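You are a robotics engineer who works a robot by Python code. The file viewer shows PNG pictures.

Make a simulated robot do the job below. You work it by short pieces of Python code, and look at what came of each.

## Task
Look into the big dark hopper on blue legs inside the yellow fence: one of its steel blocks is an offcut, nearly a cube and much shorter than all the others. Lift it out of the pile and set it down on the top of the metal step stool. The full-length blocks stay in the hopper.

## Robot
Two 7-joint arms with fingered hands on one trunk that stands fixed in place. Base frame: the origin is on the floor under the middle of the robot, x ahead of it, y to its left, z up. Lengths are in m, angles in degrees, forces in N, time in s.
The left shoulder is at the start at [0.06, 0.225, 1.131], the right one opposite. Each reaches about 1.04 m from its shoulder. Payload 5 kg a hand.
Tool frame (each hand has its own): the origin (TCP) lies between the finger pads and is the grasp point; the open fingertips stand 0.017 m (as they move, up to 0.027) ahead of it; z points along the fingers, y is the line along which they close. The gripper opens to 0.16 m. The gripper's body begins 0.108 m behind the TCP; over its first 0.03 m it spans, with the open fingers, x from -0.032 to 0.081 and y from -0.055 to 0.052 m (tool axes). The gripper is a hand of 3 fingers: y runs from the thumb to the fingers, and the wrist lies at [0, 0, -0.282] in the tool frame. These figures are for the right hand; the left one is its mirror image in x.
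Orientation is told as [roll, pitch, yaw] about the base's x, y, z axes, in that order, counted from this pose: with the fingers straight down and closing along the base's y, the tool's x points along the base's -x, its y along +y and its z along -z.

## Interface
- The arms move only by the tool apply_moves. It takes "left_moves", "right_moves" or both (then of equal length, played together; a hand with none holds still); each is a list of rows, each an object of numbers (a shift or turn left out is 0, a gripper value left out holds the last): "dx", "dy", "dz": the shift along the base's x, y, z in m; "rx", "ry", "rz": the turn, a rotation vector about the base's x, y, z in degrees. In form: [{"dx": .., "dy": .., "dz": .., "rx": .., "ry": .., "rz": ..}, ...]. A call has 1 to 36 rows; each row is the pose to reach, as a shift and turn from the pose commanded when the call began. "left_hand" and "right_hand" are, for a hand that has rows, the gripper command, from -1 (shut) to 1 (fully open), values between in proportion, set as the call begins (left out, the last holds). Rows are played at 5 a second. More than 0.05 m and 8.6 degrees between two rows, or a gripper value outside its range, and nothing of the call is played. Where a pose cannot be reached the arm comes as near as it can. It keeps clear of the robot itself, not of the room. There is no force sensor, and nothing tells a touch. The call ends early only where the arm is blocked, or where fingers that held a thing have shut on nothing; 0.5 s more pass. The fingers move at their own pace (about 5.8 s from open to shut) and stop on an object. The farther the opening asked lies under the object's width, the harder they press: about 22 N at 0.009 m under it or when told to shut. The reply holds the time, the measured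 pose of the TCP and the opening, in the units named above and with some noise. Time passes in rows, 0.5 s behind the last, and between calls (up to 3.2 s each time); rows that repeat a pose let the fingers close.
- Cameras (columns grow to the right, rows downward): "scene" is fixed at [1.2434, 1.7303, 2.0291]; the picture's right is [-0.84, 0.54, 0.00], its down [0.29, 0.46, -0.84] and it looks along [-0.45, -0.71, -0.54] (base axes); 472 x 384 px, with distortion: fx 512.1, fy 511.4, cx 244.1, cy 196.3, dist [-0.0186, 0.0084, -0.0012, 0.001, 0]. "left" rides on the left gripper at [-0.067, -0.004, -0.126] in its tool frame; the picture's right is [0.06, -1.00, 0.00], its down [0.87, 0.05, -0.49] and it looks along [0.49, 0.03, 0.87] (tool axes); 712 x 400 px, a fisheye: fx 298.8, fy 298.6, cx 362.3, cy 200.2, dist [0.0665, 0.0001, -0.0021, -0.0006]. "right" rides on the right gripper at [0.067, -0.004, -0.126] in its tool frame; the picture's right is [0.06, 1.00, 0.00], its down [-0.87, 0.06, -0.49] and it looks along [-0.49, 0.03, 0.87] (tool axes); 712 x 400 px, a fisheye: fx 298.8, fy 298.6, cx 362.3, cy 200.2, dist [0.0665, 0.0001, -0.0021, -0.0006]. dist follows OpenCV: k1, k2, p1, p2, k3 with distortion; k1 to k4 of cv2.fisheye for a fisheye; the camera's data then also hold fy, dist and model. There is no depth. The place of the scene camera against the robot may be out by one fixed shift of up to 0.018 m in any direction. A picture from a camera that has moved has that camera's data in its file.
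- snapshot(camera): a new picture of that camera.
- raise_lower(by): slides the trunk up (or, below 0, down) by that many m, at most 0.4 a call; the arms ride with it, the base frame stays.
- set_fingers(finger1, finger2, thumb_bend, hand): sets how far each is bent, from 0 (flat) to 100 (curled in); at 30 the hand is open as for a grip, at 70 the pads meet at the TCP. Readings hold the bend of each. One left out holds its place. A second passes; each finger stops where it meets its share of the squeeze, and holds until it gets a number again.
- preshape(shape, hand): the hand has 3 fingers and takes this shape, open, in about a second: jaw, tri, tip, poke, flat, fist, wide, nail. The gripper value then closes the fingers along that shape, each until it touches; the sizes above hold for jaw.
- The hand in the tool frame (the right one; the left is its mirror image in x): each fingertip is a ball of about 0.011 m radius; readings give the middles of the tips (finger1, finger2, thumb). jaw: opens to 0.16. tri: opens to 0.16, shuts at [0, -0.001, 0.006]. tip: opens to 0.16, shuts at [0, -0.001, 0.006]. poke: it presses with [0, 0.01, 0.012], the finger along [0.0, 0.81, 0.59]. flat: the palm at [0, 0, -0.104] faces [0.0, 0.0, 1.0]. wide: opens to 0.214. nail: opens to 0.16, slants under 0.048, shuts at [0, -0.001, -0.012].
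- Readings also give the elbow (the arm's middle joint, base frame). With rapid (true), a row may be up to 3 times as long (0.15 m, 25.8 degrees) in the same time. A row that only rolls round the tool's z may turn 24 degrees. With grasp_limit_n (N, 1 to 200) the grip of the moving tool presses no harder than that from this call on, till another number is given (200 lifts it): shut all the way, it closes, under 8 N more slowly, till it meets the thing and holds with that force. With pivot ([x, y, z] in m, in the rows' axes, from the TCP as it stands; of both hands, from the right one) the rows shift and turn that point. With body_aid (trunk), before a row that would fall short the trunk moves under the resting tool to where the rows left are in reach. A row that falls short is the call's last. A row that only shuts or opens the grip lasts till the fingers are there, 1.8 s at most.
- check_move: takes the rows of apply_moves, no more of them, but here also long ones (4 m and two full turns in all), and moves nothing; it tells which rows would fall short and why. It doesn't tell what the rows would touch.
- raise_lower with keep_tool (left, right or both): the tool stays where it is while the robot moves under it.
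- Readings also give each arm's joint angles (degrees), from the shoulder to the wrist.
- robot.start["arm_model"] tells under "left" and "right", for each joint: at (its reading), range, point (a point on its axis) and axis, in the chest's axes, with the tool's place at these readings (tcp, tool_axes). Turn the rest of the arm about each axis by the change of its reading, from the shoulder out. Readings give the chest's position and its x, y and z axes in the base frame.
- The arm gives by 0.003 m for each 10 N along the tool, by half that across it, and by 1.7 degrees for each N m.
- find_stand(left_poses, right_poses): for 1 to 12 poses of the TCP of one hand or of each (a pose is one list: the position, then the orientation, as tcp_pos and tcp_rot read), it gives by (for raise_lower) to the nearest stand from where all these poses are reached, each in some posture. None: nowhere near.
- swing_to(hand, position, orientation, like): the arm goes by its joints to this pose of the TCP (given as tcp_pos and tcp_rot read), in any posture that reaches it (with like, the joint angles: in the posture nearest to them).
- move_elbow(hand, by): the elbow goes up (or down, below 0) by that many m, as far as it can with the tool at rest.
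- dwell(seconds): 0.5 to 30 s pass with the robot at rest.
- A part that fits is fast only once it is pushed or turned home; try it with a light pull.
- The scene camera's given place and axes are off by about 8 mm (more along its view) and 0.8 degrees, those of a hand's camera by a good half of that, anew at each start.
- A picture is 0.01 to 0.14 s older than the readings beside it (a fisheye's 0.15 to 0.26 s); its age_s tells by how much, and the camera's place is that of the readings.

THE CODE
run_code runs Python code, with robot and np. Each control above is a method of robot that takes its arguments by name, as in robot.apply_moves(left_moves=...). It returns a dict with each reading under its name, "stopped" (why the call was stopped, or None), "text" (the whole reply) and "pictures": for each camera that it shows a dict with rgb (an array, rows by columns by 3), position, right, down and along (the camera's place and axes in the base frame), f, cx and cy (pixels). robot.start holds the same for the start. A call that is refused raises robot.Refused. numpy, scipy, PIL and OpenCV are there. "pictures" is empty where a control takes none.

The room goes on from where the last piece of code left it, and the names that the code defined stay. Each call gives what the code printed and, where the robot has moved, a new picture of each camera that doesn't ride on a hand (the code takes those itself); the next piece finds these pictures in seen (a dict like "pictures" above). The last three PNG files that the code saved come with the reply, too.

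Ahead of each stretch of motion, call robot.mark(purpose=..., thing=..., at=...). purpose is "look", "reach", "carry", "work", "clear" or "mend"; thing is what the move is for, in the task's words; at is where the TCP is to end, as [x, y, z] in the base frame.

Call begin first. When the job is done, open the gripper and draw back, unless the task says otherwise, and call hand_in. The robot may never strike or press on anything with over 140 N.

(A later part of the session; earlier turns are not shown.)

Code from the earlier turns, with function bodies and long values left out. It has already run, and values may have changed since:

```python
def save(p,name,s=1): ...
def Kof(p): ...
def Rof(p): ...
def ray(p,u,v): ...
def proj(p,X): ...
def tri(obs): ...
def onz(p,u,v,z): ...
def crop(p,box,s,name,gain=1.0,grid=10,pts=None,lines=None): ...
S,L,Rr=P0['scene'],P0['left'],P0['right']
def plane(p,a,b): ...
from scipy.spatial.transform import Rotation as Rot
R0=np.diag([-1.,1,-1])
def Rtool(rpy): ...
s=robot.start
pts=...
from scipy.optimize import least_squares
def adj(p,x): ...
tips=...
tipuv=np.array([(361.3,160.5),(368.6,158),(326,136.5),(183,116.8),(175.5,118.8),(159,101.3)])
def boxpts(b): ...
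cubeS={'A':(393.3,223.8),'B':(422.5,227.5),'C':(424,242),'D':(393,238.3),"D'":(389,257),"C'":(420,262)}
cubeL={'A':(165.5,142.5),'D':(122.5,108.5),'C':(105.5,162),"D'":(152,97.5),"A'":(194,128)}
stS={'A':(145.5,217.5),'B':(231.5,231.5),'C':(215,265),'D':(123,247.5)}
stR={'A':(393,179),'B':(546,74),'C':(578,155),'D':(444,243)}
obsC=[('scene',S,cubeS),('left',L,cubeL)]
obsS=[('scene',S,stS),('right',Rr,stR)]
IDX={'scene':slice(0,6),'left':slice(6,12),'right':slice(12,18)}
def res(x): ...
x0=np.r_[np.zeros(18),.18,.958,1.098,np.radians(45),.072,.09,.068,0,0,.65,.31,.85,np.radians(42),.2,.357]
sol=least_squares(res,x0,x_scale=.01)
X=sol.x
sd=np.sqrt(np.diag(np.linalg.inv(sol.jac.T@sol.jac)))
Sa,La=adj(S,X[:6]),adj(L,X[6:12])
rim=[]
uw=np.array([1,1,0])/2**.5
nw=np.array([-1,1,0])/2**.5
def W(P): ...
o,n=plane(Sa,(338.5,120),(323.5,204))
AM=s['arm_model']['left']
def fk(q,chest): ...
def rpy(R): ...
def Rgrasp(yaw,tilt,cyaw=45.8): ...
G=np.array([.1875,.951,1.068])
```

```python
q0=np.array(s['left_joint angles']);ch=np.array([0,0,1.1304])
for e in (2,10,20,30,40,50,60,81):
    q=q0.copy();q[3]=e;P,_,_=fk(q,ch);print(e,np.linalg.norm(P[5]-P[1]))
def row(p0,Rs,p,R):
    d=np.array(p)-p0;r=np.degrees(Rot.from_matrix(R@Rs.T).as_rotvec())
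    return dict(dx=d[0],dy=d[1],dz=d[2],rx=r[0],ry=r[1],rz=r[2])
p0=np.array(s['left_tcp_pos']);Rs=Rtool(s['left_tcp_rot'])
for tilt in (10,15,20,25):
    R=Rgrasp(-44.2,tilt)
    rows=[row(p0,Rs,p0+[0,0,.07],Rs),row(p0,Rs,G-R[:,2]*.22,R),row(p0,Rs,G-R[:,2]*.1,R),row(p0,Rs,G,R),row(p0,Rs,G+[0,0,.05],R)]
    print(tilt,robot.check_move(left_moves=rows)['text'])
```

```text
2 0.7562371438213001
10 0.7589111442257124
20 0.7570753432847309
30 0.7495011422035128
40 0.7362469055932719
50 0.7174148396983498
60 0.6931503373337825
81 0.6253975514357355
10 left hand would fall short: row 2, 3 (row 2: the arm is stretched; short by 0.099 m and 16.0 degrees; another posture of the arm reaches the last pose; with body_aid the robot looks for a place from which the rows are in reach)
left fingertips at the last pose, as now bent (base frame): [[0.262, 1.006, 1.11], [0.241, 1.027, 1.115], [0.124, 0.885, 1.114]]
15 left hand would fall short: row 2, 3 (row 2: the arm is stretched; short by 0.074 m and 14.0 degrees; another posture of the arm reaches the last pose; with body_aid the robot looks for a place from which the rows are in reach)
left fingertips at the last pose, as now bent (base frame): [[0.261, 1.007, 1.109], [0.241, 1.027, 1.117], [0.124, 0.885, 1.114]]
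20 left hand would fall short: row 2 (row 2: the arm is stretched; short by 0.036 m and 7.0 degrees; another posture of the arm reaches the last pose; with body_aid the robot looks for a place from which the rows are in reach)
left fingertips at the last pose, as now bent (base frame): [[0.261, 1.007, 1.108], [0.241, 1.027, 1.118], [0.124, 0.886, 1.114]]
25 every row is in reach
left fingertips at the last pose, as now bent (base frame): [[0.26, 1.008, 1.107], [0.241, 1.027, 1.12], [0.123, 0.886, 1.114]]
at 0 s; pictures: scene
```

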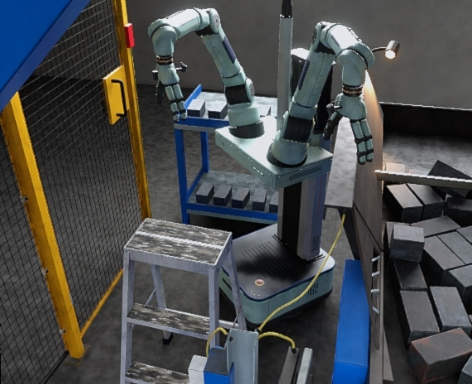

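```python
from scipy.spatial.transform import Slerp
from scipy.interpolate import CubicSpline
def ik(q,p,R,chest):
    q=np.array(q,float)
    for it in range(60):
        P,t,Rt=fk(q,chest);e=np.r_[p-t,.3*Rot.from_matrix(R@Rt.T).as_rotvec()]
        if np.linalg.norm(e)<1e-5:break
        J=np.zeros((6,7))
        for i in range(7):
            qq=q.copy();qq[i]+=.01;_,t2,R2=fk(qq,chest);J[:,i]=np.r_[t2-t,.3*Rot.from_matrix(R2@Rt.T).as_rotvec()]/.01
        dq=J.T@np.linalg.solve(J@J.T+1e-9*np.eye(6),e);q+=dq*min(1,5/abs(dq).max())
    return q,np.linalg.norm(e)
prof=np.array([[.265,1.245],[.385,1.245],[.467,1.09],[.467,.9]])
def dwall(P):
    w=W(P)[1:];ds=[]
    for a,b in zip(prof[:-1],prof[1:]):
        t=np.clip((w-a)@(b-a)/((b-a)@(b-a)),0,1);ds.append(np.linalg.norm(w-a-t*(b-a)))
    return min(ds)
def sim(path,q,chest,extra=None,hw=.092):
    for p,R in path:
        q,e=ik(q,p,R,chest);P,t,Rt=fk(q,chest)
        arm=min(dwall(a+(b-a)*k) for a,b in [(P[1],P[3]),(P[3],P[5]),(P[5],t-.1*Rt[:,2])] for k in np.linspace(0,1,15))
        hp=[[x,y,.015] for x in(-.02,.02) for y in(-hw,hw)]+[[-.08,0,-.11]]
        hd=min(dwall(t+Rt@np.array(h)) for h in hp)
        ex='' if extra is None else round(min(dwall(t+Rt@h) for h in extra),3)
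        print(np.round(p,3),np.round(q),'e%.3f'%e,'elb',np.round(P[3],2),'arm %.3f hand %.3f'%(arm,hd),ex)
    return q
def bez(C,t):
    C=[np.array(c,float) for c in C]
    while len(C)>1:C=[a+(b-a)*t for a,b in zip(C[:-1],C[1:])]
    return C[0]
def ease(n,a=.25):
    t=(np.arange(n)+.5)/n;v=np.minimum(1,np.minimum(t,1-t)/a);return np.cumsum(v)/v.sum()
TILT=18
Rg=Rgrasp(135.8,TILT);pre=G-Rg[:,2]*.125
ps=p0+[0,0,.07]
def approach(ps): return [(bez([ps,[.215,.80,1.345],G-Rg[:,2]*.27,pre],t),Rgrasp(135.8*min(1,t/.97),TILT*min(1,t/.7))) for t in ease(24,.2)]
path=approach(ps)
qpre=sim(path+[(G-Rg[:,2]*.06,Rg),(G,Rg)],q0,ch+[0,0,.07])
```

```text
[0.204 0.664 1.341] [ 54.  -8.  -6.  81. -46. 109.  -6.] e0.000 elb [0.04 0.35 1.58] arm 0.133 hand 0.081 
[0.205 0.671 1.341] [ 55.  -8.  -6.  80. -46. 110.  -4.] e0.000 elb [0.05 0.35 1.58] arm 0.133 hand 0.080 
[0.206 0.682 1.341] [ 55.  -6.  -6.  78. -47. 110.  -1.] e0.000 elb [0.05 0.36 1.58] arm 0.132 hand 0.080 
[0.207 0.697 1.341] [ 56.  -4.  -6.  75. -48. 110.   3.] e0.000 elb [0.06 0.37 1.58] arm 0.132 hand 0.078 
[0.209 0.716 1.341] [ 56.  -2.  -6.  72. -49. 111.   9.] e0.000 elb [0.07 0.39 1.57] arm 0.131 hand 0.075 
[0.212 0.735 1.34 ] [ 56.   1.  -6.  68. -50. 112.  15.] e0.000 elb [0.08 0.4  1.56] arm 0.130 hand 0.072 
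[0.214 0.753 1.338] [ 57.   4.  -6.  64. -51. 112.  22.] e0.000 elb [0.09 0.41 1.56] arm 0.129 hand 0.068 
[0.217 0.771 1.336] [ 57.   6.  -7.  61. -52. 113.  28.] e0.000 elb [0.1  0.43 1.55] arm 0.128 hand 0.064 
[0.219 0.788 1.333] [ 56.   9.  -7.  58. -53. 113.  35.] e0.000 elb [0.11 0.44 1.54] arm 0.127 hand 0.059 
[0.222 0.804 1.329] [ 56.  11.  -8.  55. -54. 113.  42.] e0.000 elb [0.12 0.45 1.53] arm 0.125 hand 0.052 
[0.224 0.819 1.323] [ 56.  13.  -9.  52. -54. 113.  49.] e0.000 elb [0.13 0.46 1.52] arm 0.124 hand 0.045 
[0.226 0.833 1.317] [ 56.  16. -10.  49. -55. 113.  56.] e0.000 elb [0.14 0.47 1.51] arm 0.123 hand 0.037 
[0.227 0.847 1.31 ] [ 56.  18. -11.  47. -55. 112.  63.] e0.000 elb [0.14 0.48 1.5 ] arm 0.121 hand 0.028 
[0.228 0.859 1.301] [ 56.  20. -11.  46. -55. 110.  71.] e0.000 elb [0.15 0.49 1.49] arm 0.120 hand 0.019 
[0.229 0.871 1.291] [ 56.  21. -12.  45. -54. 109.  79.] e0.000 elb [0.15 0.49 1.49] arm 0.120 hand 0.009 
[0.229 0.881 1.28 ] [ 56.  22. -13.  45. -53. 106.  88.] e0.000 elb [0.16 0.5  1.48] arm 0.119 hand 0.012 
[0.228 0.891 1.267] [ 56.  24. -13.  44. -52. 105.  95.] e0.000 elb [0.16 0.51 1.47] arm 0.116 hand 0.021 
[0.227 0.9   1.253] [ 57.  25. -14.  44. -50. 103. 103.] e0.000 elb [0.16 0.51 1.46] arm 0.114 hand 0.030 
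[0.225 0.908 1.237] [ 58.  27. -14.  44. -48. 101. 111.] e0.000 elb [0.17 0.52 1.46] arm 0.110 hand 0.039 
[0.222 0.915 1.22 ] [ 58.  27. -15.  45. -47.  98. 119.] e0.000 elb [0.17 0.52 1.45] arm 0.102 hand 0.047 
[0.219 0.919 1.206] [ 59.  28. -15.  46. -45.  96. 125.] e0.000 elb [0.17 0.52 1.45] arm 0.097 hand 0.054 
[0.217 0.922 1.196] [ 59.  28. -15.  47. -44.  94. 128.] e0.000 elb [0.17 0.53 1.45] arm 0.094 hand 0.054 
[0.216 0.924 1.189] [ 60.  28. -15.  48. -44.  93. 129.] e0.000 elb [0.16 0.53 1.45] arm 0.093 hand 0.053 
[0.215 0.924 1.187] [ 60.  28. -15.  48. -43.  92. 129.] e0.000 elb [0.16 0.53 1.45] arm 0.093 hand 0.052 
[0.201 0.938 1.125] [ 63.  31. -14.  53. -39.  83. 134.] e0.000 elb [0.16 0.54 1.43] arm 0.082 hand 0.041 
[0.188 0.951 1.068] [ 66.  34. -13.  55. -37.  75. 136.] e0.000 elb [0.16 0.55 1.41] arm 0.071 hand 0.057
at 0 s; pictures: none, as the robot has not moved
```

```python
TILT=16
Rg=Rgrasp(135.8,TILT);pre=G-Rg[:,2]*.125+nw*.005
def sm(x): x=np.clip(x,0,1);return x*x*(3-2*x)
def approach(ps):
    n=25;E=ease(n,.2);Y=np.r_[ease(20,.18),np.ones(n-20)]
    return [(bez([ps,[.21,.78,1.345],[.232,.86,1.36],[.222,.905,1.31],pre],t),Rgrasp(135.8*y,21*sm(t/.65)-(21-TILT)*sm((t-.72)/.28))) for t,y in zip(E,Y)]
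path=approach(ps)
qpre=sim(path+[(G-Rg[:,2]*.06,Rg),(G,Rg)],q0,ch+[0,0,.07],hw=.075)
```

```text
[0.204 0.665 1.341] [ 54.  -8.  -6.  81. -46. 110.  -6.] e0.000 elb [0.04 0.35 1.58] arm 0.133 hand 0.081 
[0.204 0.672 1.341] [ 55.  -7.  -6.  79. -46. 110.  -4.] e0.000 elb [0.05 0.35 1.58] arm 0.133 hand 0.081 
[0.205 0.683 1.342] [ 56.  -6.  -6.  77. -46. 111.   1.] e0.000 elb [0.06 0.36 1.58] arm 0.132 hand 0.081 
[0.206 0.698 1.342] [ 56.  -4.  -6.  74. -47. 112.   8.] e0.000 elb [0.06 0.38 1.57] arm 0.131 hand 0.081 
[0.208 0.718 1.343] [ 57.  -1.  -6.  70. -48. 113.  14.] e0.000 elb [0.07 0.39 1.57] arm 0.130 hand 0.081 
[0.21  0.738 1.344] [ 57.   2.  -7.  66. -50. 114.  22.] e0.000 elb [0.08 0.4  1.56] arm 0.129 hand 0.079 
[0.212 0.757 1.345] [ 57.   4.  -7.  62. -52. 114.  29.] e0.000 elb [0.09 0.42 1.55] arm 0.128 hand 0.077 
[0.214 0.775 1.344] [ 56.   7.  -7.  59. -54. 115.  37.] e0.000 elb [0.1  0.43 1.55] arm 0.128 hand 0.074 
[0.216 0.792 1.343] [ 56.   9.  -8.  56. -56. 115.  45.] e0.000 elb [0.11 0.44 1.54] arm 0.127 hand 0.070 
[0.218 0.808 1.342] [ 55.  11.  -8.  53. -57. 114.  54.] e0.000 elb [0.12 0.45 1.53] arm 0.126 hand 0.065 
[0.219 0.823 1.339] [ 54.  13.  -9.  51. -59. 114.  62.] e0.000 elb [0.13 0.46 1.52] arm 0.125 hand 0.060 
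[0.22  0.837 1.334] [ 54.  15. -10.  49. -60. 113.  71.] e0.000 elb [0.14 0.46 1.52] arm 0.124 hand 0.054 
[0.221 0.85  1.329] [ 53.  17. -11.  48. -60. 111.  80.] e0.000 elb [0.14 0.47 1.51] arm 0.124 hand 0.048 
[0.221 0.862 1.322] [ 53.  18. -12.  46. -60. 110.  88.] e0.000 elb [0.15 0.48 1.5 ] arm 0.123 hand 0.046 
[0.221 0.873 1.313] [ 54.  20. -12.  45. -59. 109.  97.] e0.000 elb [0.16 0.49 1.49] arm 0.122 hand 0.049 
[0.221 0.883 1.303] [ 55.  22. -13.  43. -58. 108. 105.] e0.000 elb [0.16 0.49 1.48] arm 0.120 hand 0.057 
[0.22  0.892 1.291] [ 55.  23. -13.  43. -56. 107. 113.] e0.000 elb [0.16 0.5  1.48] arm 0.118 hand 0.068 
[0.219 0.901 1.276] [ 57.  25. -14.  42. -54. 106. 119.] e0.000 elb [0.16 0.51 1.47] arm 0.115 hand 0.074 
[0.217 0.909 1.26 ] [ 58.  26. -13.  41. -52. 105. 122.] e0.000 elb [0.16 0.52 1.46] arm 0.112 hand 0.077 
[0.215 0.916 1.242] [ 60.  28. -13.  41. -50. 103. 123.] e0.000 elb [0.16 0.52 1.45] arm 0.109 hand 0.073 
[0.213 0.922 1.224] [ 62.  29. -12.  41. -48. 102. 123.] e0.000 elb [0.16 0.53 1.44] arm 0.105 hand 0.070 
[0.211 0.926 1.209] [ 63.  30. -11.  42. -46. 100. 124.] e0.000 elb [0.16 0.53 1.44] arm 0.102 hand 0.066 
[0.21  0.928 1.198] [ 63.  30. -11.  43. -45.  98. 125.] e0.000 elb [0.16 0.54 1.44] arm 0.101 hand 0.063 
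[0.209 0.93  1.191] [ 64.  30. -11.  43. -45.  97. 125.] e0.000 elb [0.16 0.54 1.44] arm 0.100 hand 0.061 
[0.209 0.931 1.188] [ 64.  30. -11.  44. -44.  97. 126.] e0.000 elb [0.16 0.54 1.44] arm 0.100 hand 0.061 
[0.199 0.939 1.126] [ 66.  32.  -9.  51. -41.  86. 132.] e0.000 elb [0.15 0.55 1.43] arm 0.087 hand 0.043 
[0.188 0.951 1.068] [ 69.  35.  -8.  53. -38.  78. 135.] e0.000 elb [0.15 0.56 1.41] arm 0.075 hand 0.057
at 0 s; pictures: none, as the robot has not moved
```

```python
robot.mark(purpose='reach',thing='offcut steel block',at=[float(v) for v in G])
r=robot.raise_lower(by=0.068);print(r['text'])
def state(r): return np.array(r['left_tcp_pos']),Rtool(r['left_tcp_rot'])
pc,Rc=state(r)
path=approach(pc)
rows=[row(pc,Rc,p,R) for p,R in path]
steps=[(np.linalg.norm(b[0]-a[0]),np.degrees(Rot.from_matrix(b[1]@a[1].T).magnitude())) for a,b in zip([(pc,Rc)]+path[:-1],path)]
print(np.max(steps,0))
ck=robot.check_move(left_moves=rows);print(ck['text'])
if 'every row is in reach' in ck['text'] and np.max(steps,0)[1]<8.6:
    r=robot.apply_moves(left_moves=rows,left_hand=0.55);print(r['text'])
    pc,Rc=path[-1]
    L1=robot.snapshot(camera='left')['pictures']['left']
    B=boxpts(X[18:27])
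    crop(L1,(0,0,712,400),2,'a.png',1.3,50,pts=proj(adj(L1,X[6:12]),list(B.values())))
```

```text
time_s: 1.4
left_tcp_pos: [0.2064, 0.662, 1.3386]
left_tcp_rot: [0.0, 0.0, 0.0]
left_width: 0.1596
left_shape: jaw
left_bend: [30.0, 30.0, 30.0]
left_fingertips: [[-0.015, 0.0909, 0.0059], [0.0153, 0.0908, 0.0067], [0.0005, -0.092, 0.0053]]
left_joint angles: [54.2, -8.8, -5.7, 81.5, -45.8, 109.1, -6.6]
left_elbow: [0.0428, 0.3477, 1.5823]
right_tcp_pos: [0.5306, 0.0325, 1.3142]
right_tcp_rot: [0.1, 0.1, 0.1]
right_width: 0.1598
right_shape: jaw
right_bend: [30.0, 30.0, 30.0]
right_fingertips: [[0.0149, 0.0903, 0.0065], [-0.0156, 0.0906, 0.0071], [0.0005, -0.0928, 0.0046]]
right_joint angles: [-42.6, 32.8, -6.6, 68.9, -48.1, 110.4, -87.9]
right_elbow: [0.2437, -0.1772, 1.5547]
trunk travel left (down, up): [-0.587, 0.003]
chest position: [0.0005, 0.0004, 1.1994]
chest axes: [[1.0, 0.0, -0.0002], [0.0, 1.0, -0.0003], [0.0002, 0.0003, 1.0]]
[0.0203 8.6003]
every row is in reach
left fingertips at the last pose, as now bent (base frame): [[0.133, 0.876, 1.187], [0.153, 0.856, 1.179], [0.271, 0.997, 1.184]]
at 1 s; pictures: scene
```

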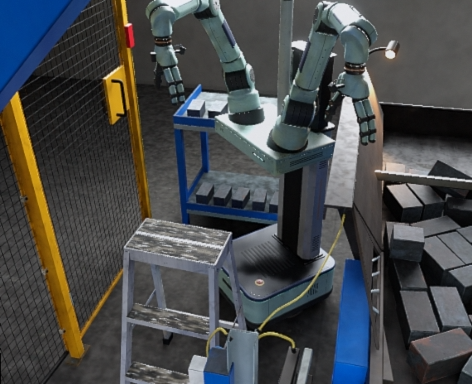

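```python
Lup=robot.snapshot(camera='left')['pictures']['left']
def approach(ps):
    n=26;E=ease(n,.2);Y=np.r_[ease(21,.18),np.ones(n-21)]
    return [(bez([ps,[.21,.78,1.345],[.232,.86,1.36],[.222,.905,1.31],pre],t),Rgrasp(135.8*y,21*sm(t/.65)-(21-TILT)*sm((t-.72)/.28))) for t,y in zip(E,Y)]
def maxstep(pc,Rc,path): return np.max([(np.linalg.norm(b[0]-a[0]),np.degrees(Rot.from_matrix(b[1]@a[1].T).magnitude())) for a,b in zip([(pc,Rc)]+path[:-1],path)],0)
path=approach(pc);rows=[row(pc,Rc,p,R) for p,R in path];print(maxstep(pc,Rc,path))
ck=robot.check_move(left_moves=rows);print(ck['text'])
if 'every row is in reach' in ck['text']:
    r=robot.apply_moves(left_moves=rows,left_hand=0.55);print(r['text'])
    pc,Rc=path[-1]
    L1=robot.snapshot(camera='left')['pictures']['left']
    B=boxpts(X[18:27])
    crop(L1,(0,0,712,400),2,'a.png',1.3,50,pts=proj(adj(L1,X[6:12]),list(B.values())))
    crop(Lup,(0,0,712,400),2,'b.png',1.3,50,pts=proj(adj(Lup,X[6:12]),list(B.values())+rim))
```

```text
[0.0198 8.2153]
every row is in reach
left fingertips at the last pose, as now bent (base frame): [[0.133, 0.876, 1.187], [0.153, 0.856, 1.179], [0.271, 0.997, 1.184]]
time_s: 6.8
left_tcp_pos: [0.2082, 0.9299, 1.1891]
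left_tcp_rot: [0.1, -16.0, 136.0]
left_width: 0.1232
left_shape: jaw
left_bend: [39.0, 39.0, 40.0]
left_fingertips: [[-0.0141, 0.0715, 0.0066], [0.0151, 0.0724, 0.0069], [-0.0003, -0.0747, 0.0045]]
left_joint angles: [63.6, 30.1, -11.4, 43.5, -44.1, 96.9, 125.4]
left_elbow: [0.1578, 0.5387, 1.4354]
right_tcp_pos: [0.5304, 0.032, 1.3151]
right_tcp_rot: [0.1, 0.0, 0.1]
right_width: 0.1598
right_shape: jaw
right_bend: [30.0, 30.0, 30.0]
right_fingertips: [[0.0149, 0.0903, 0.0065], [-0.0156, 0.0906, 0.0071], [0.0005, -0.0928, 0.0046]]
right_joint angles: [-42.6, 32.8, -6.6, 68.9, -48.1, 110.5, -87.9]
right_elbow: [0.2437, -0.1772, 1.5547]
left joints allow a turn about the tool's z of: [300.0, -50.0]
trunk travel left (down, up): [-0.587, 0.003]
chest position: [0.0003, 0.0002, 1.1993]
chest axes: [[1.0, 0.0, 0.0], [0.0, 1.0, -0.0001], [0.0, 0.0001, 1.0]]
at 7 s; pictures: scene, a.png, b.png
```

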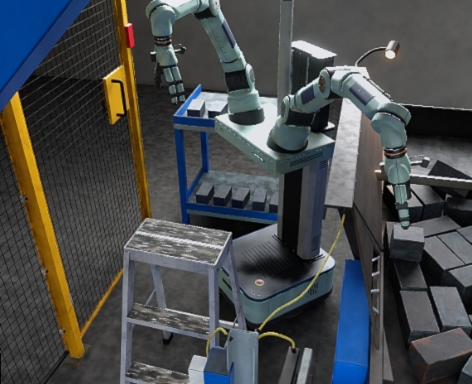

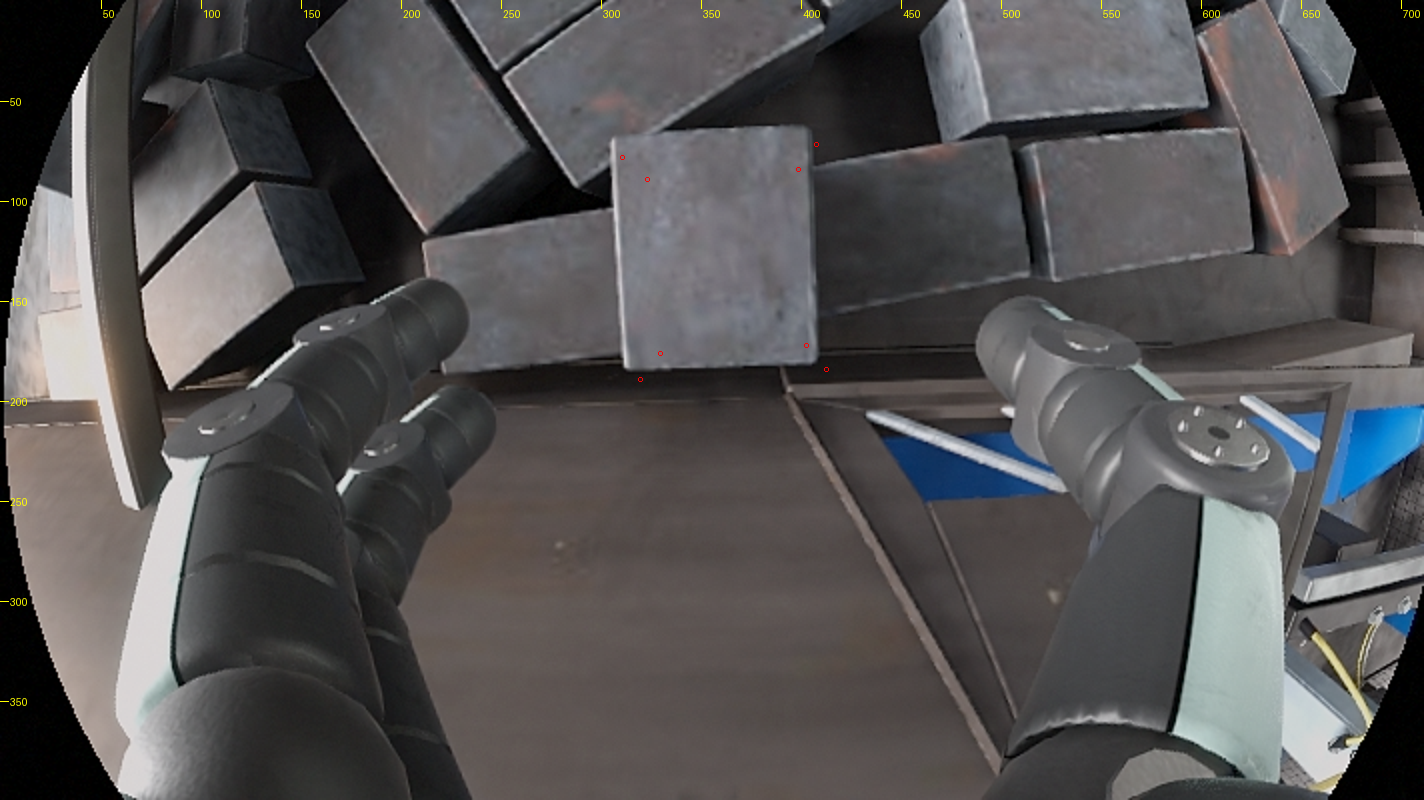

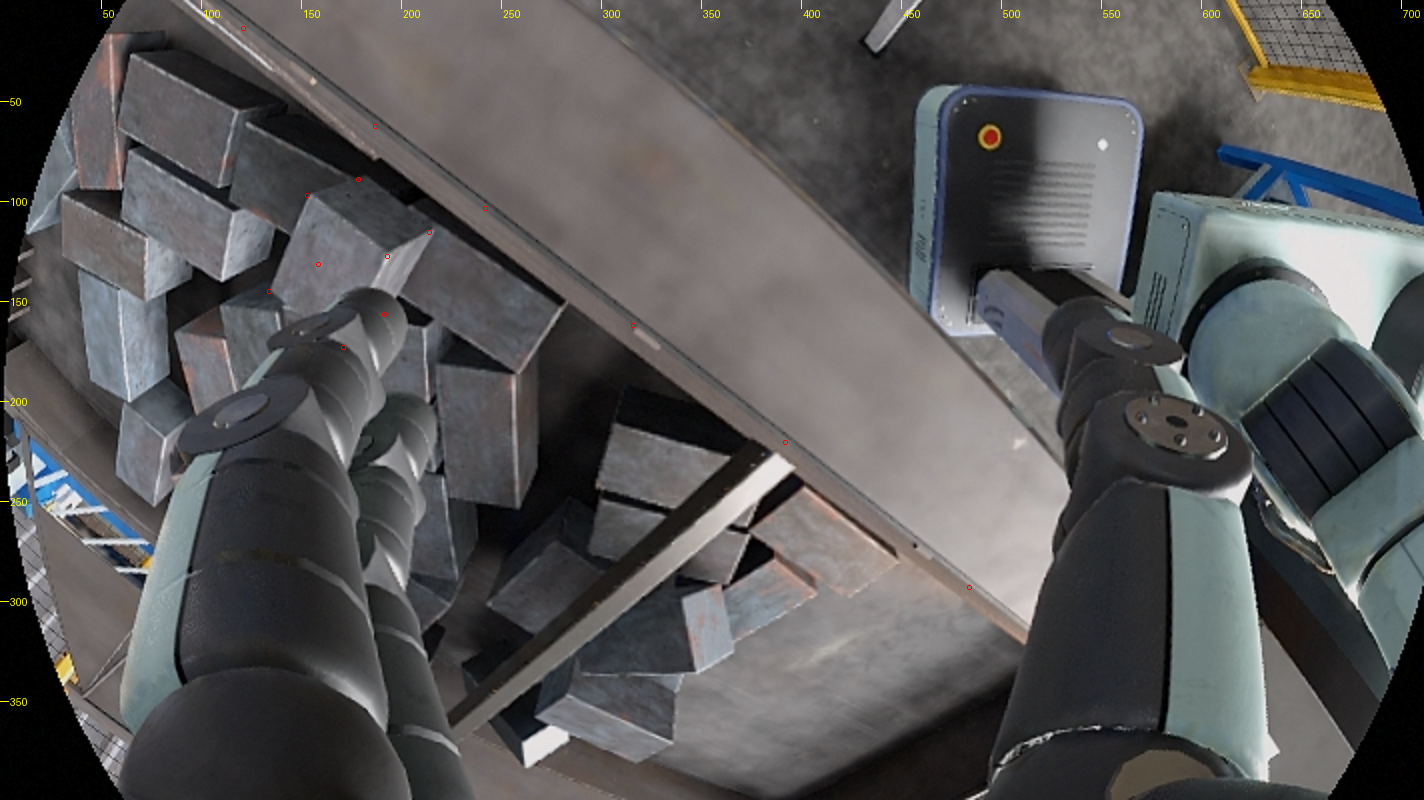

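```python
rr=robot.snapshot(camera='left');L1=rr['pictures']['left'];print(rr['text'],L1['position'])
crop(L1,(290,50,425,200),7,'a.png',1.2)
crop(Lup,(120,75,230,175),9,'b.png',1.3)
S1=robot.snapshot(camera='scene')['pictures']['scene']
crop(S1,(330,100,472,280),6,'c.png',1.3)
```

```text
taken [0.1891 0.9537 1.3289]
at 7 s; pictures: a.png, b.png, c.png
```

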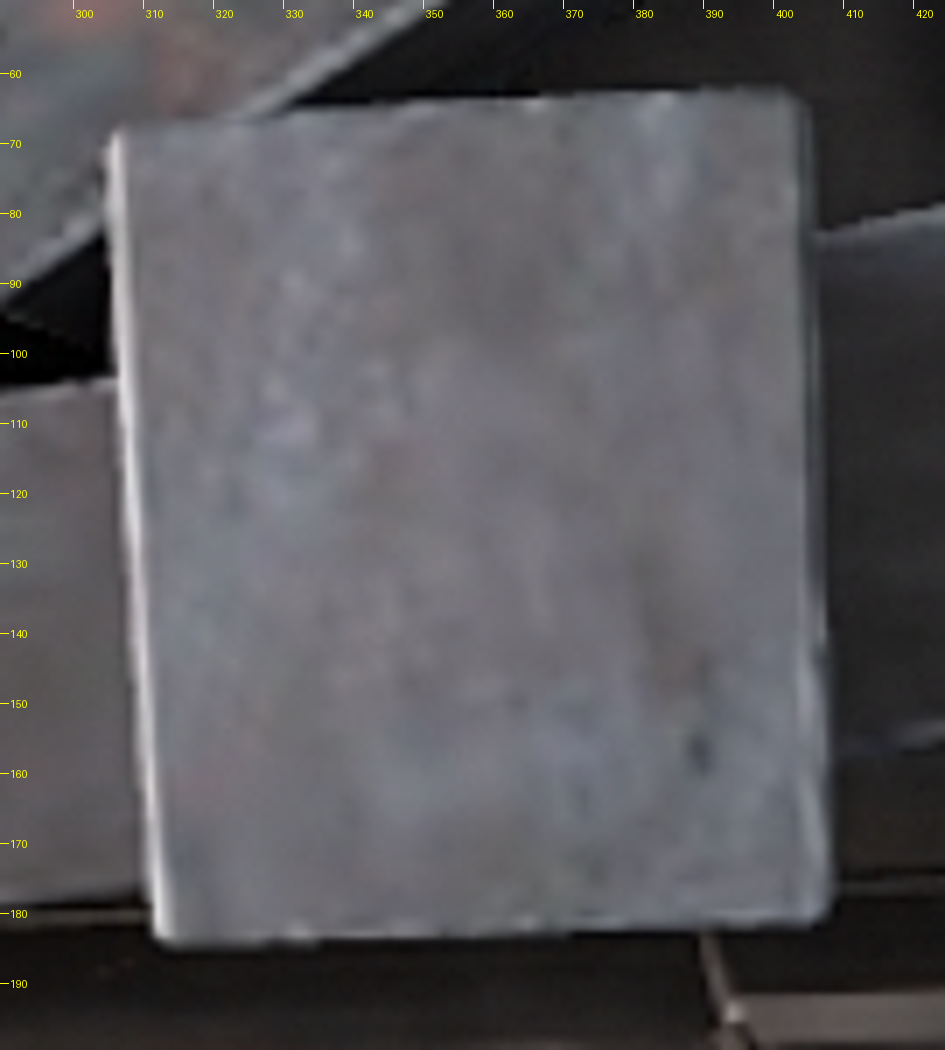

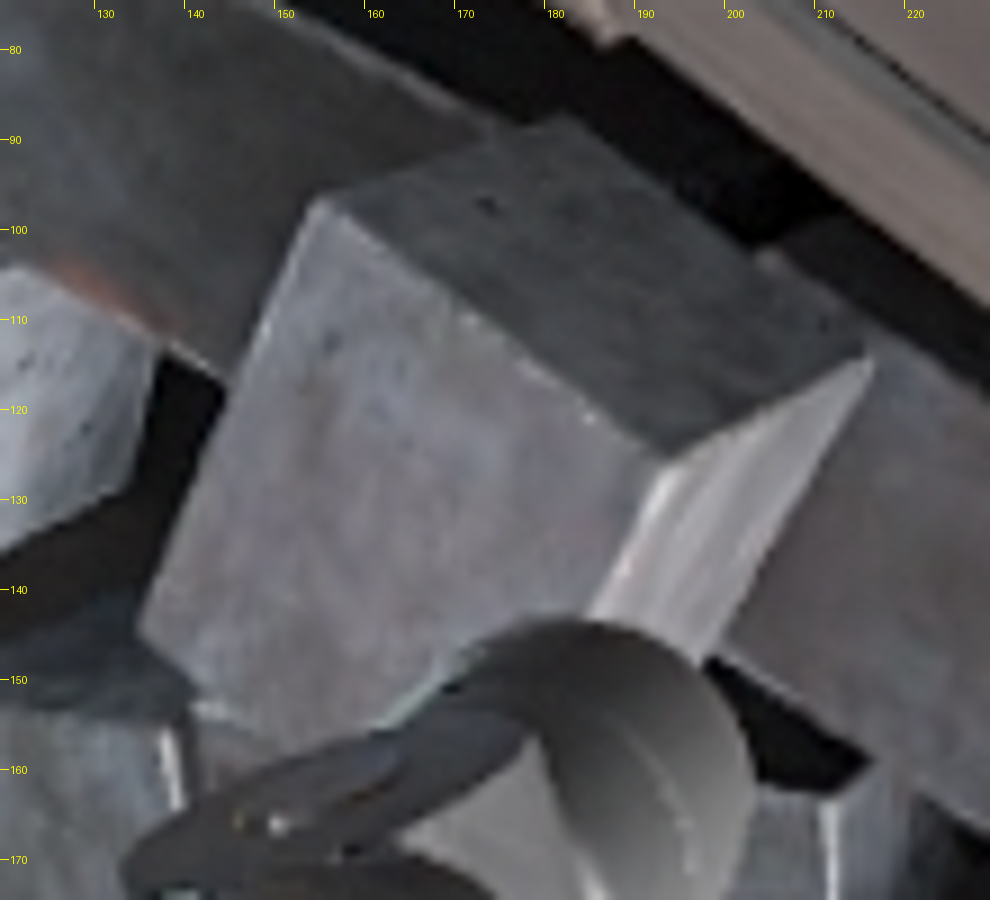

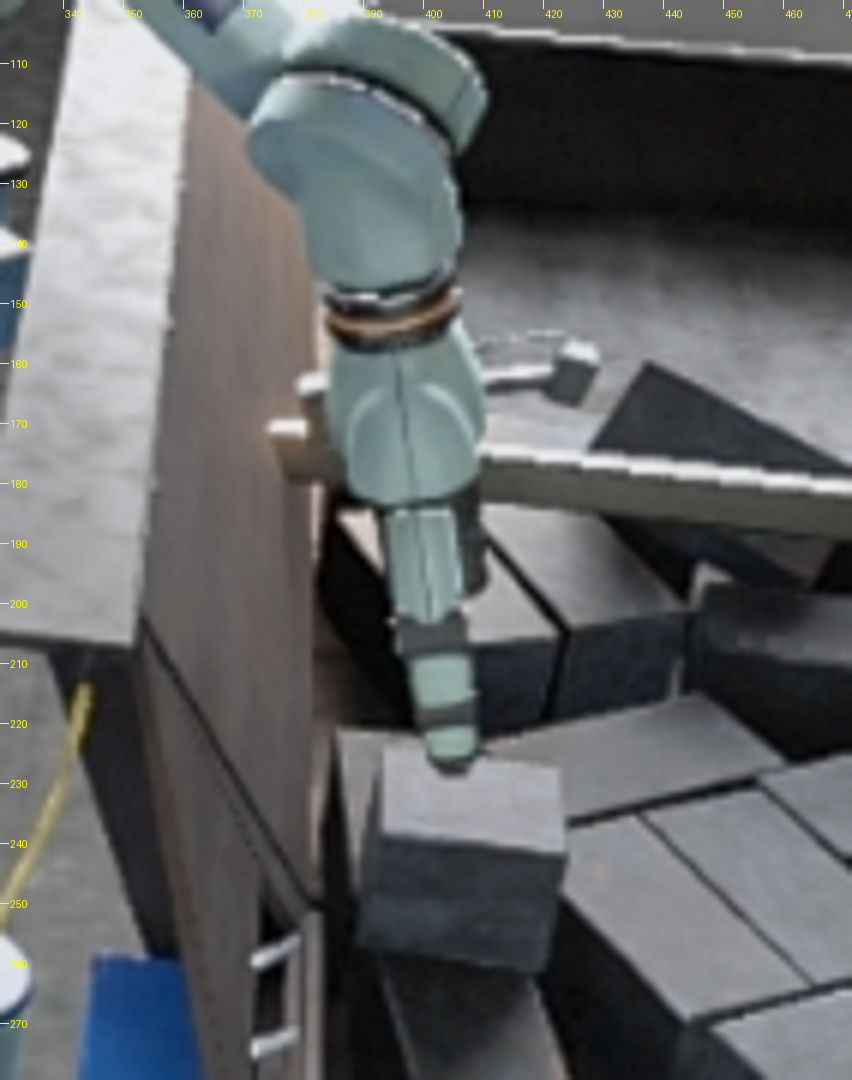

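```python
obsC=[('scene',S,cubeS),('left',L,cubeL),('left',L1,{'B':(304.5,67.5),'C':(405,61.8),'D':(408.7,181.5),'A':(311.3,185)}),
 ('left',Lup,{'D':(154.3,96.3),'A':(194,125.3),'C':(134.5,144.5),"D'":(182.5,87),"A'":(217,114.3)})]
pm,Rm=state(r);T1=pm+np.array(r['left_fingertips'])@Rm.T
tips=np.vstack([tips[:6],T1[2]]);tipuv=np.vstack([tipuv[:6],(404.5,224)])
sol=least_squares(res,X,x_scale=.01);X=sol.x
sd=np.sqrt(np.diag(np.linalg.inv(sol.jac.T@sol.jac)))
print(sol.cost,X[:18].reshape(3,6));print('cube',X[18:27],sd[18:27],np.degrees(X[21]));print('stool',X[27:],sd[27:])
print(np.round(sol.fun,1))
Sa,La,Lua,L1a=adj(S,X[:6]),adj(L,X[6:12]),adj(Lup,X[6:12]),adj(L1,X[6:12])
print('wall foot',[ (W(a),e) for a,e in [tri([(Sa,382,250),(L1a,394,194)])]])
o,n=plane(Sa,(353,204),(382,250));q,d=ray(L1a,500,385);print('wall edge',W(q+d*((o-q)@n)/(d@n)))
o,n=plane(Sa,(361.5,110),(352.5,204))
for p,uv in [(La,(200,126)),(La,(300,203)),(Lua,(220,83)),(Lua,(400,226))]:
    q,d=ray(p,*uv);print('rim',W(q+d*((o-q)@n)/(d@n)))
print('cube',W(X[18:21]))
B=boxpts(X[18:27])
crop(L1,(150,30,600,280),3,'a.png',1.3,50,pts=proj(L1a,list(B.values())+list(T1)))
```

```text
34.74494730764587 [[-0.0017 -0.0006 -0.0004 -0.0017 -0.0102 -0.0037]
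 [ 0.0027  0.0014  0.0058 -0.0055 -0.0099 -0.0011]
 [ 0.0016 -0.0025 -0.0007  0.006   0.0056 -0.0046]]
cube [0.1832 0.9491 1.099  0.7876 0.074  0.0895 0.0676 0.004  0.0134] [0.0009 0.001  0.0018 0.0065 0.0007 0.0009 0.0013 0.0107 0.0106] 45.12483683296818
stool [0.6565 0.3083 0.8473 0.7364 0.2    0.3578] [0.0025 0.0037 0.0034 0.0063 0.002  0.0022]
[-0.2 -0.1 -0.  -0.2 -1.  -0.4  0.9  0.5  1.9 -0.9 -1.6 -0.2  0.5 -0.8
 -0.2  1.   0.9 -0.8 -0.5  0.5 -0.5  0.8  1.1  0.3 -0.2  0.2 -0.1  0.2
 -0.  -0.4 -0.7 -0.2 -0.6  0.2  0.7  0.2  0.7  0.8  0.1  0.4  0.8 -1.1
  0.4 -2.2  1.   1.  -0.8 -1.1 -1.2  0.   3.6 -2.1  0.7 -1.4 -0.1  0.3
 -0.6  0.5 -0.4 -0.7  1.3  0.2  0.  -0.3  0.1  2.2 -0.1  0.3 -2.7  0.6
 -1.3  0.8  0.2 -0.5 -0.1  0.5 -0.4 -0.1 -0.7 -0.1  0.3  0.1 -0.2 -0.1
  0.2 -0.3  0.  -0.2  0.1  0.3]
wall foot [(array([0.83  , 0.4737, 1.0442]), [0.0011713567028773869, 0.0011713567028772305])]
wall edge [0.884  0.3895 1.2005]
rim [0.6954 0.3654 1.2416]
rim [0.6229 0.3651 1.2447]
rim [0.7203 0.3655 1.2393]
rim [0.5332 0.3648 1.2487]
cube [0.8006 0.5416 1.099 ]
at 7 s; pictures: a.png
```

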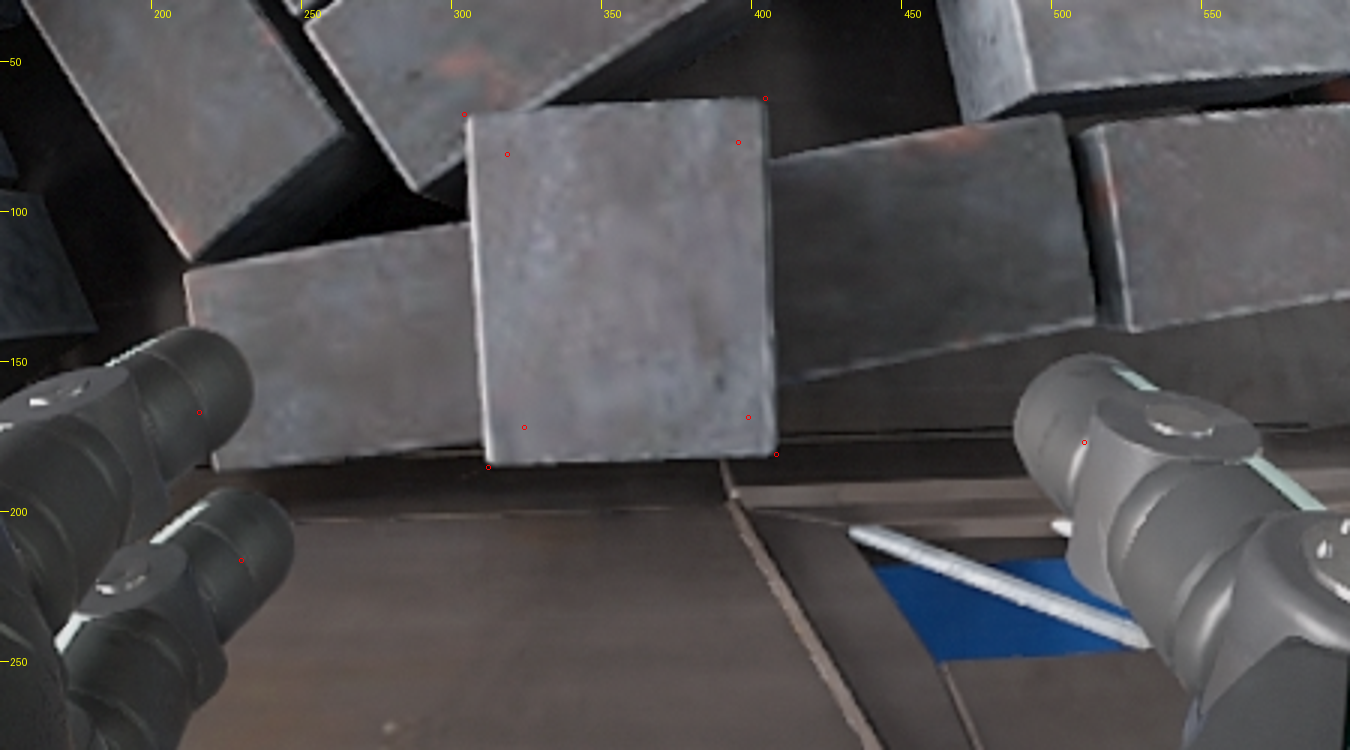

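```python
def res2(x):
    return np.r_[res(x),(proj(adj(L1,x[6:12]),T1)-np.array([(212.5,159.5),(228,211),(507.5,168)])).ravel()/1.5]
sol=least_squares(res2,X,x_scale=.01,loss='soft_l1');X2=sol.x
print(sol.cost,X2[:18].reshape(3,6));print('cube',X2[18:27],np.degrees(X2[21]),W(X2[18:21]));print('stool',X2[27:]);print(np.round(sol.fun,1))
print(pm,pc,(L1['position']-pm)@Rm)
```

```text
27.17713941545777 [[ 0.0005 -0.0017  0.0025 -0.0021 -0.0117 -0.0026]
 [ 0.006   0.0059  0.0057  0.0032 -0.0196  0.0074]
 [ 0.0013 -0.0023 -0.0006  0.006   0.0057 -0.0047]]
cube [0.1859 0.9485 1.1015 0.776  0.0738 0.0891 0.0697 0.0059 0.0074] 44.45873764963696 [0.8022 0.5393 1.1015]
stool [0.6566 0.3076 0.8479 0.7364 0.1998 0.3574]
[ 0.  -0.2  0.2 -0.2 -1.1 -0.3  2.   2.   1.9  0.5 -3.2  1.2  0.4 -0.8
 -0.2  1.   0.9 -0.8 -0.1  0.4 -0.   0.7  1.4  0.2 -0.2  0.3 -0.1  0.3
 -0.  -0.3 -0.1 -0.  -0.6 -0.3  0.7 -0.1  0.2  0.4 -0.4 -0.2  0.3 -0.9
 -0.1 -1.8  0.5  0.4 -0.9 -1.6 -1.4 -0.5  4.6 -2.4  1.2 -2.1  0.   0.1
 -0.5  0.1 -0.3 -0.7  1.  -0.1  0.2 -0.2  0.   2.2  0.   0.2 -1.6  0.8
 -0.7  0.7  0.3 -0.4 -0.   0.4 -0.4 -0.1 -0.7  0.   0.2  0.1 -0.1 -0.1
  0.2 -0.2 -0.  -0.1  0.1  0.1  0.6  1.7 -0.2  0.2  0.1  0.5]
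[0.2082 0.9299 1.1891] [0.2087 0.9305 1.1882] [-0.0676 -0.0036 -0.126 ]
at 7 s; pictures: none, as the robot has not moved
```

```python
Rg=Rgrasp(134.8,16,44.8)
com=np.array([.185,.9488,1.066])
G=com+[0,0,.003]-nw*.001
robot.mark(purpose='reach',thing='offcut steel block',at=[float(v) for v in G])
sl=Slerp([0,1],Rot.from_matrix([Rc,Rg]))
path=[(pc+(G-pc)*t,sl(min(t,1)).as_matrix()) for t in ease(9,.35)]
r=robot.apply_moves(left_moves=[row(pc,Rc,p,R) for p,R in path],left_hand=0.35);pc,Rc=path[-1]
def show(r):
    print(r['stopped'],{k:v for k,v in r.items() if k.startswith('left') or k in('time_s','chest position')})
show(r);print(G,rpy(Rg))
L2=robot.snapshot(camera='left')['pictures']['left']
crop(L2,(0,0,712,400),2,'a.png',1.3,50,pts=proj(adj(L2,X2[6:12]),list(boxpts(X2[18:27]).values())))
```

```text
None {'time_s': 9.1, 'left_tcp_pos': [0.1831, 0.9484, 1.0689], 'left_tcp_rot': [0.5, -15.9, 135.0], 'left_width': 0.1071, 'left_shape': 'jaw', 'left_bend': [43.0, 43.0, 44.0], 'left_fingertips': [[-0.015, 0.0638, 0.0065], [0.0144, 0.0638, 0.0067], [0.0003, -0.0661, 0.005]], 'left_joint angles': [67.6, 34.0, -10.5, 54.5, -36.0, 77.0, 133.4], 'left_elbow': [0.1511, 0.5597, 1.4123], "left joints allow a turn about the tool's z of": [310.0, -40.0], 'chest position': [0.0003, 0.0004, 1.1993]}
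[0.1857 0.9481 1.069 ] [  0.  -16.  134.8]
at 9 s; pictures: scene, a.png
```

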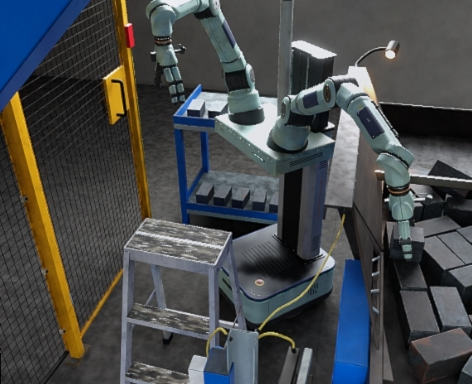

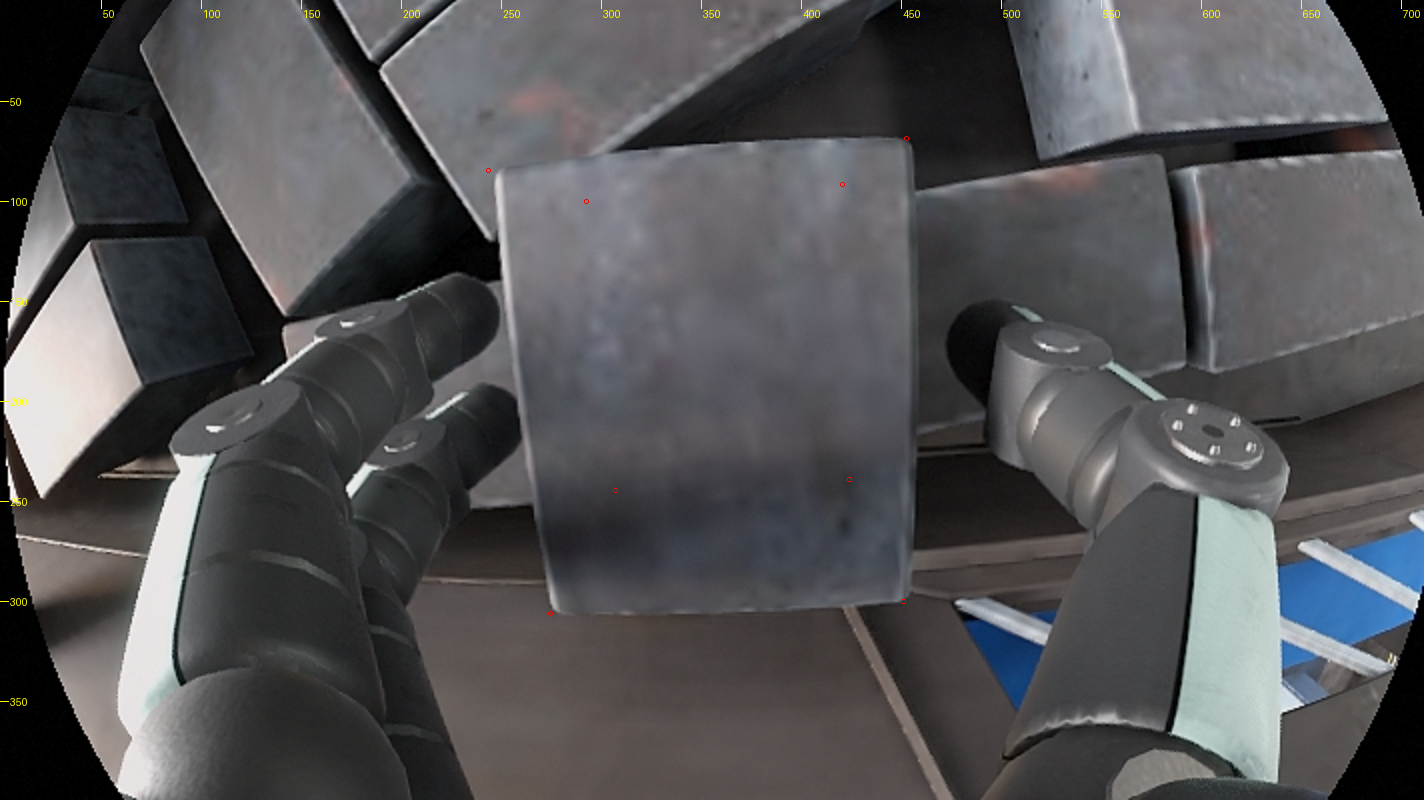

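```python
r=robot.apply_moves(left_moves=[{}],left_hand=-1);show(r)
L3=robot.snapshot(camera='left')['pictures']['left']
crop(L3,(0,0,712,400),2,'a.png',1.3,50,pts=proj(adj(L3,X2[6:12]),list(boxpts(X2[18:27]).values())))
crop(robot.snapshot(camera='scene')['pictures']['scene'],(330,120,472,290),6,'c.png',1.3)
```

```text
None {'time_s': 12.2, 'left_tcp_pos': [0.183, 0.9483, 1.0686], 'left_tcp_rot': [0.5, -16.0, 135.0], 'left_width': 0.0692, 'left_shape': 'jaw', 'left_bend': [52.0, 52.0, 53.0], 'left_fingertips': [[-0.0147, 0.0464, 0.0058], [0.015, 0.0459, 0.0062], [0.0001, -0.0449, 0.0051]], 'left_joint angles': [67.5, 34.0, -10.6, 54.7, -36.0, 76.8, 133.5], 'left_elbow': [0.1511, 0.5597, 1.4123], "left joints allow a turn about the tool's z of": [310.0, -40.0], 'chest position': [0.0004, 0.0007, 1.1993]}
at 12 s; pictures: scene, a.png, c.png
```

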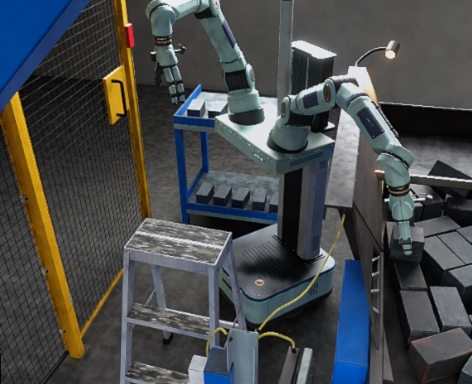

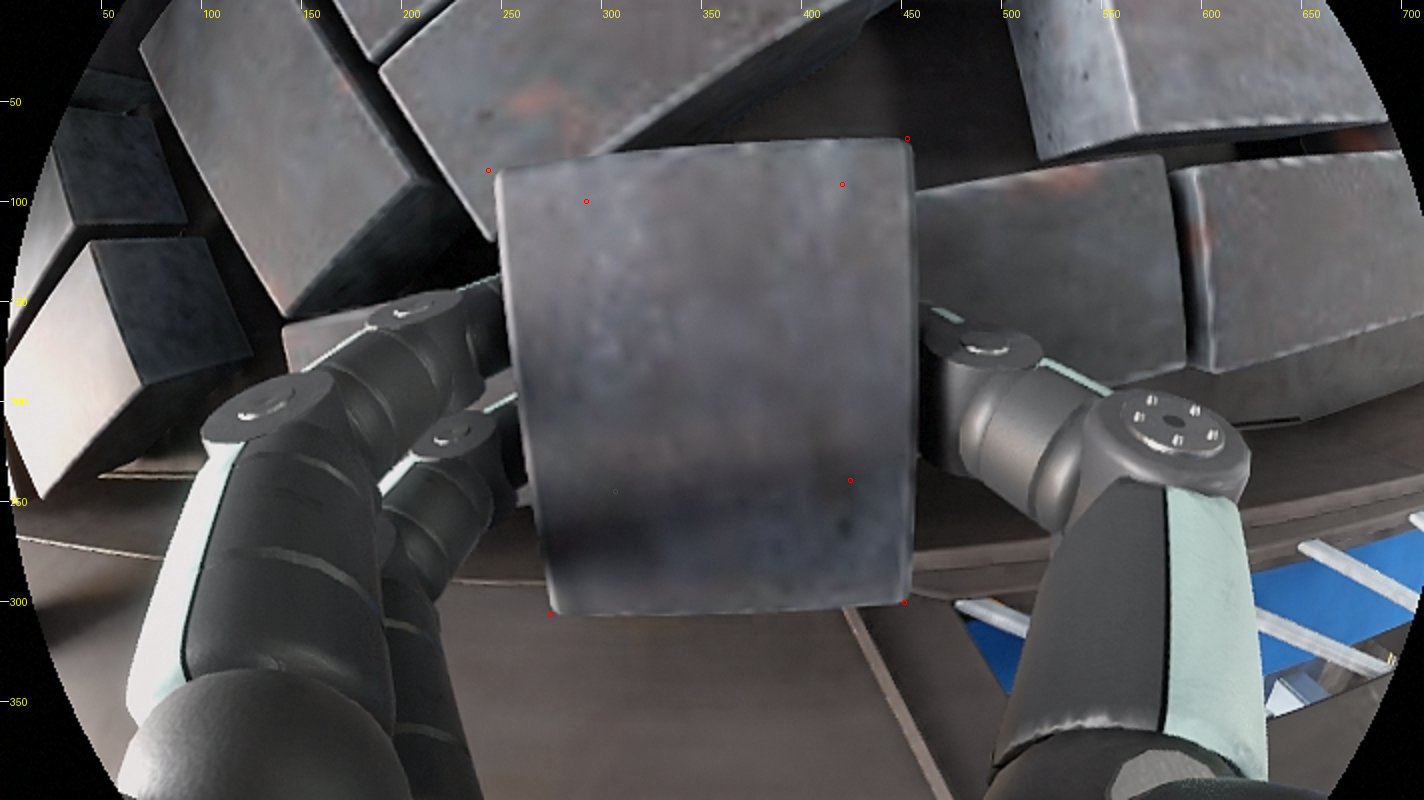

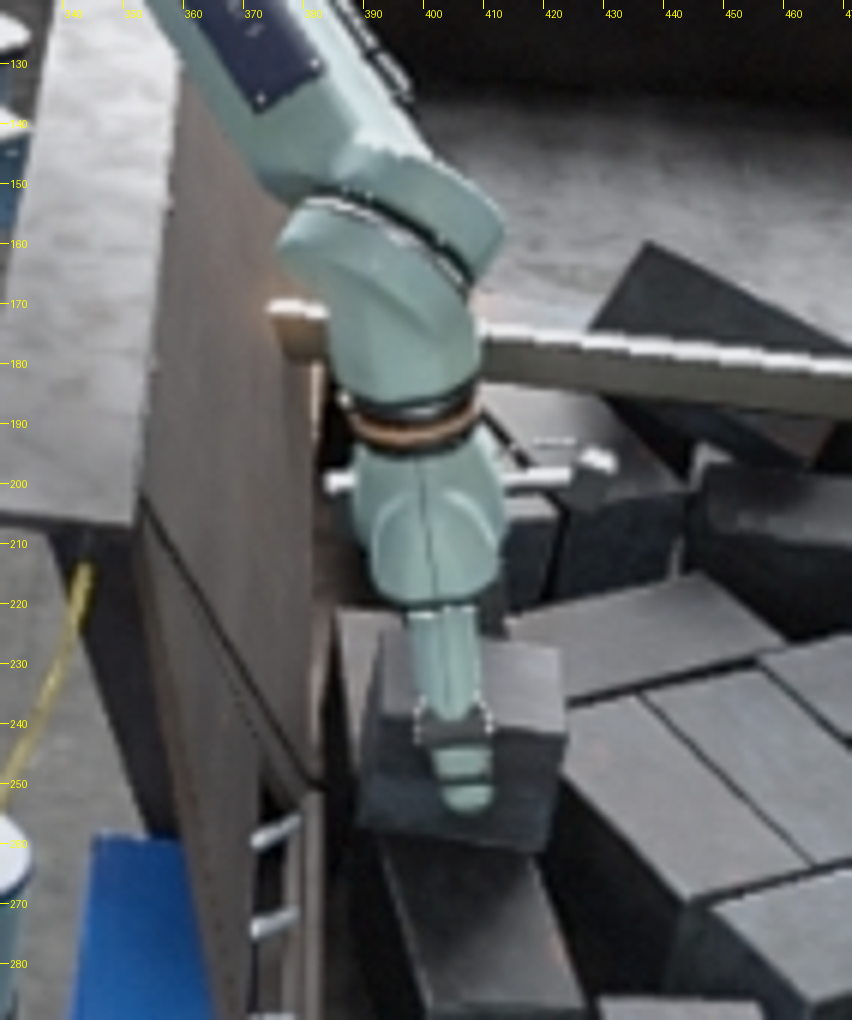

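```python
def Wi(u,n,z): return uw*u+nw*n+np.array([0,0,z])
stool=X2[27:30].copy();print(W(stool))
place=stool+[0,0,G[2]-1.031]
robot.mark(purpose='carry',thing='offcut steel block',at=[float(v) for v in place])
up=G+Wi(-.003,0,.06)
path=[(pc+(up-pc)*t,Rc) for t in ease(7,.45)]
r=robot.apply_moves(left_moves=[row(pc,Rc,p,R) for p,R in path]);pc,Rc=path[-1];show(r);print(pc)
L4=robot.snapshot(camera='left')['pictures']['left']
crop(L4,(0,0,712,400),2,'a.png',1.3,50,pts=[(247,85),(456,68),(455,300),(277,307)])
crop(robot.snapshot(camera='scene')['pictures']['scene'],(330,120,472,290),6,'c.png',1.3)
R1=robot.snapshot(camera='right')['pictures']['right']
crop(R1,(360,50,580,250),5,'b.png',1.2,pts=proj(adj(R1,X2[12:18]),[boxpts(np.r_[X2[27:33],.04])[k] for k in 'ABCD']))
```

```text
[ 0.6818 -0.2468  0.8479]
stopped in row 7 (left hand): the held thing left the tool; the commanded pose is now the measured one {'time_s': 13.9, 'left_tcp_pos': [0.1823, 0.9448, 1.1291], 'left_tcp_rot': [0.1, -16.1, 135.0], 'left_width': 0.033, 'left_shape': 'jaw', 'left_bend': [62.0, 61.0, 63.0], 'left_fingertips': [[-0.0142, 0.0283, 0.0053], [0.0148, 0.0273, 0.0059], [-0.0003, -0.0261, 0.0052]], 'left_joint angles': [67.9, 31.2, -9.0, 50.2, -39.9, 85.3, 129.0], 'left_elbow': [0.1468, 0.55, 1.4262], "left joints allow a turn about the tool's z of": [310.0, -50.0], 'chest position': [-0.0, -0.0007, 1.1985]}
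[0.1836 0.946  1.129 ]
at 15 s; pictures: scene, a.png, c.png, b.png
```

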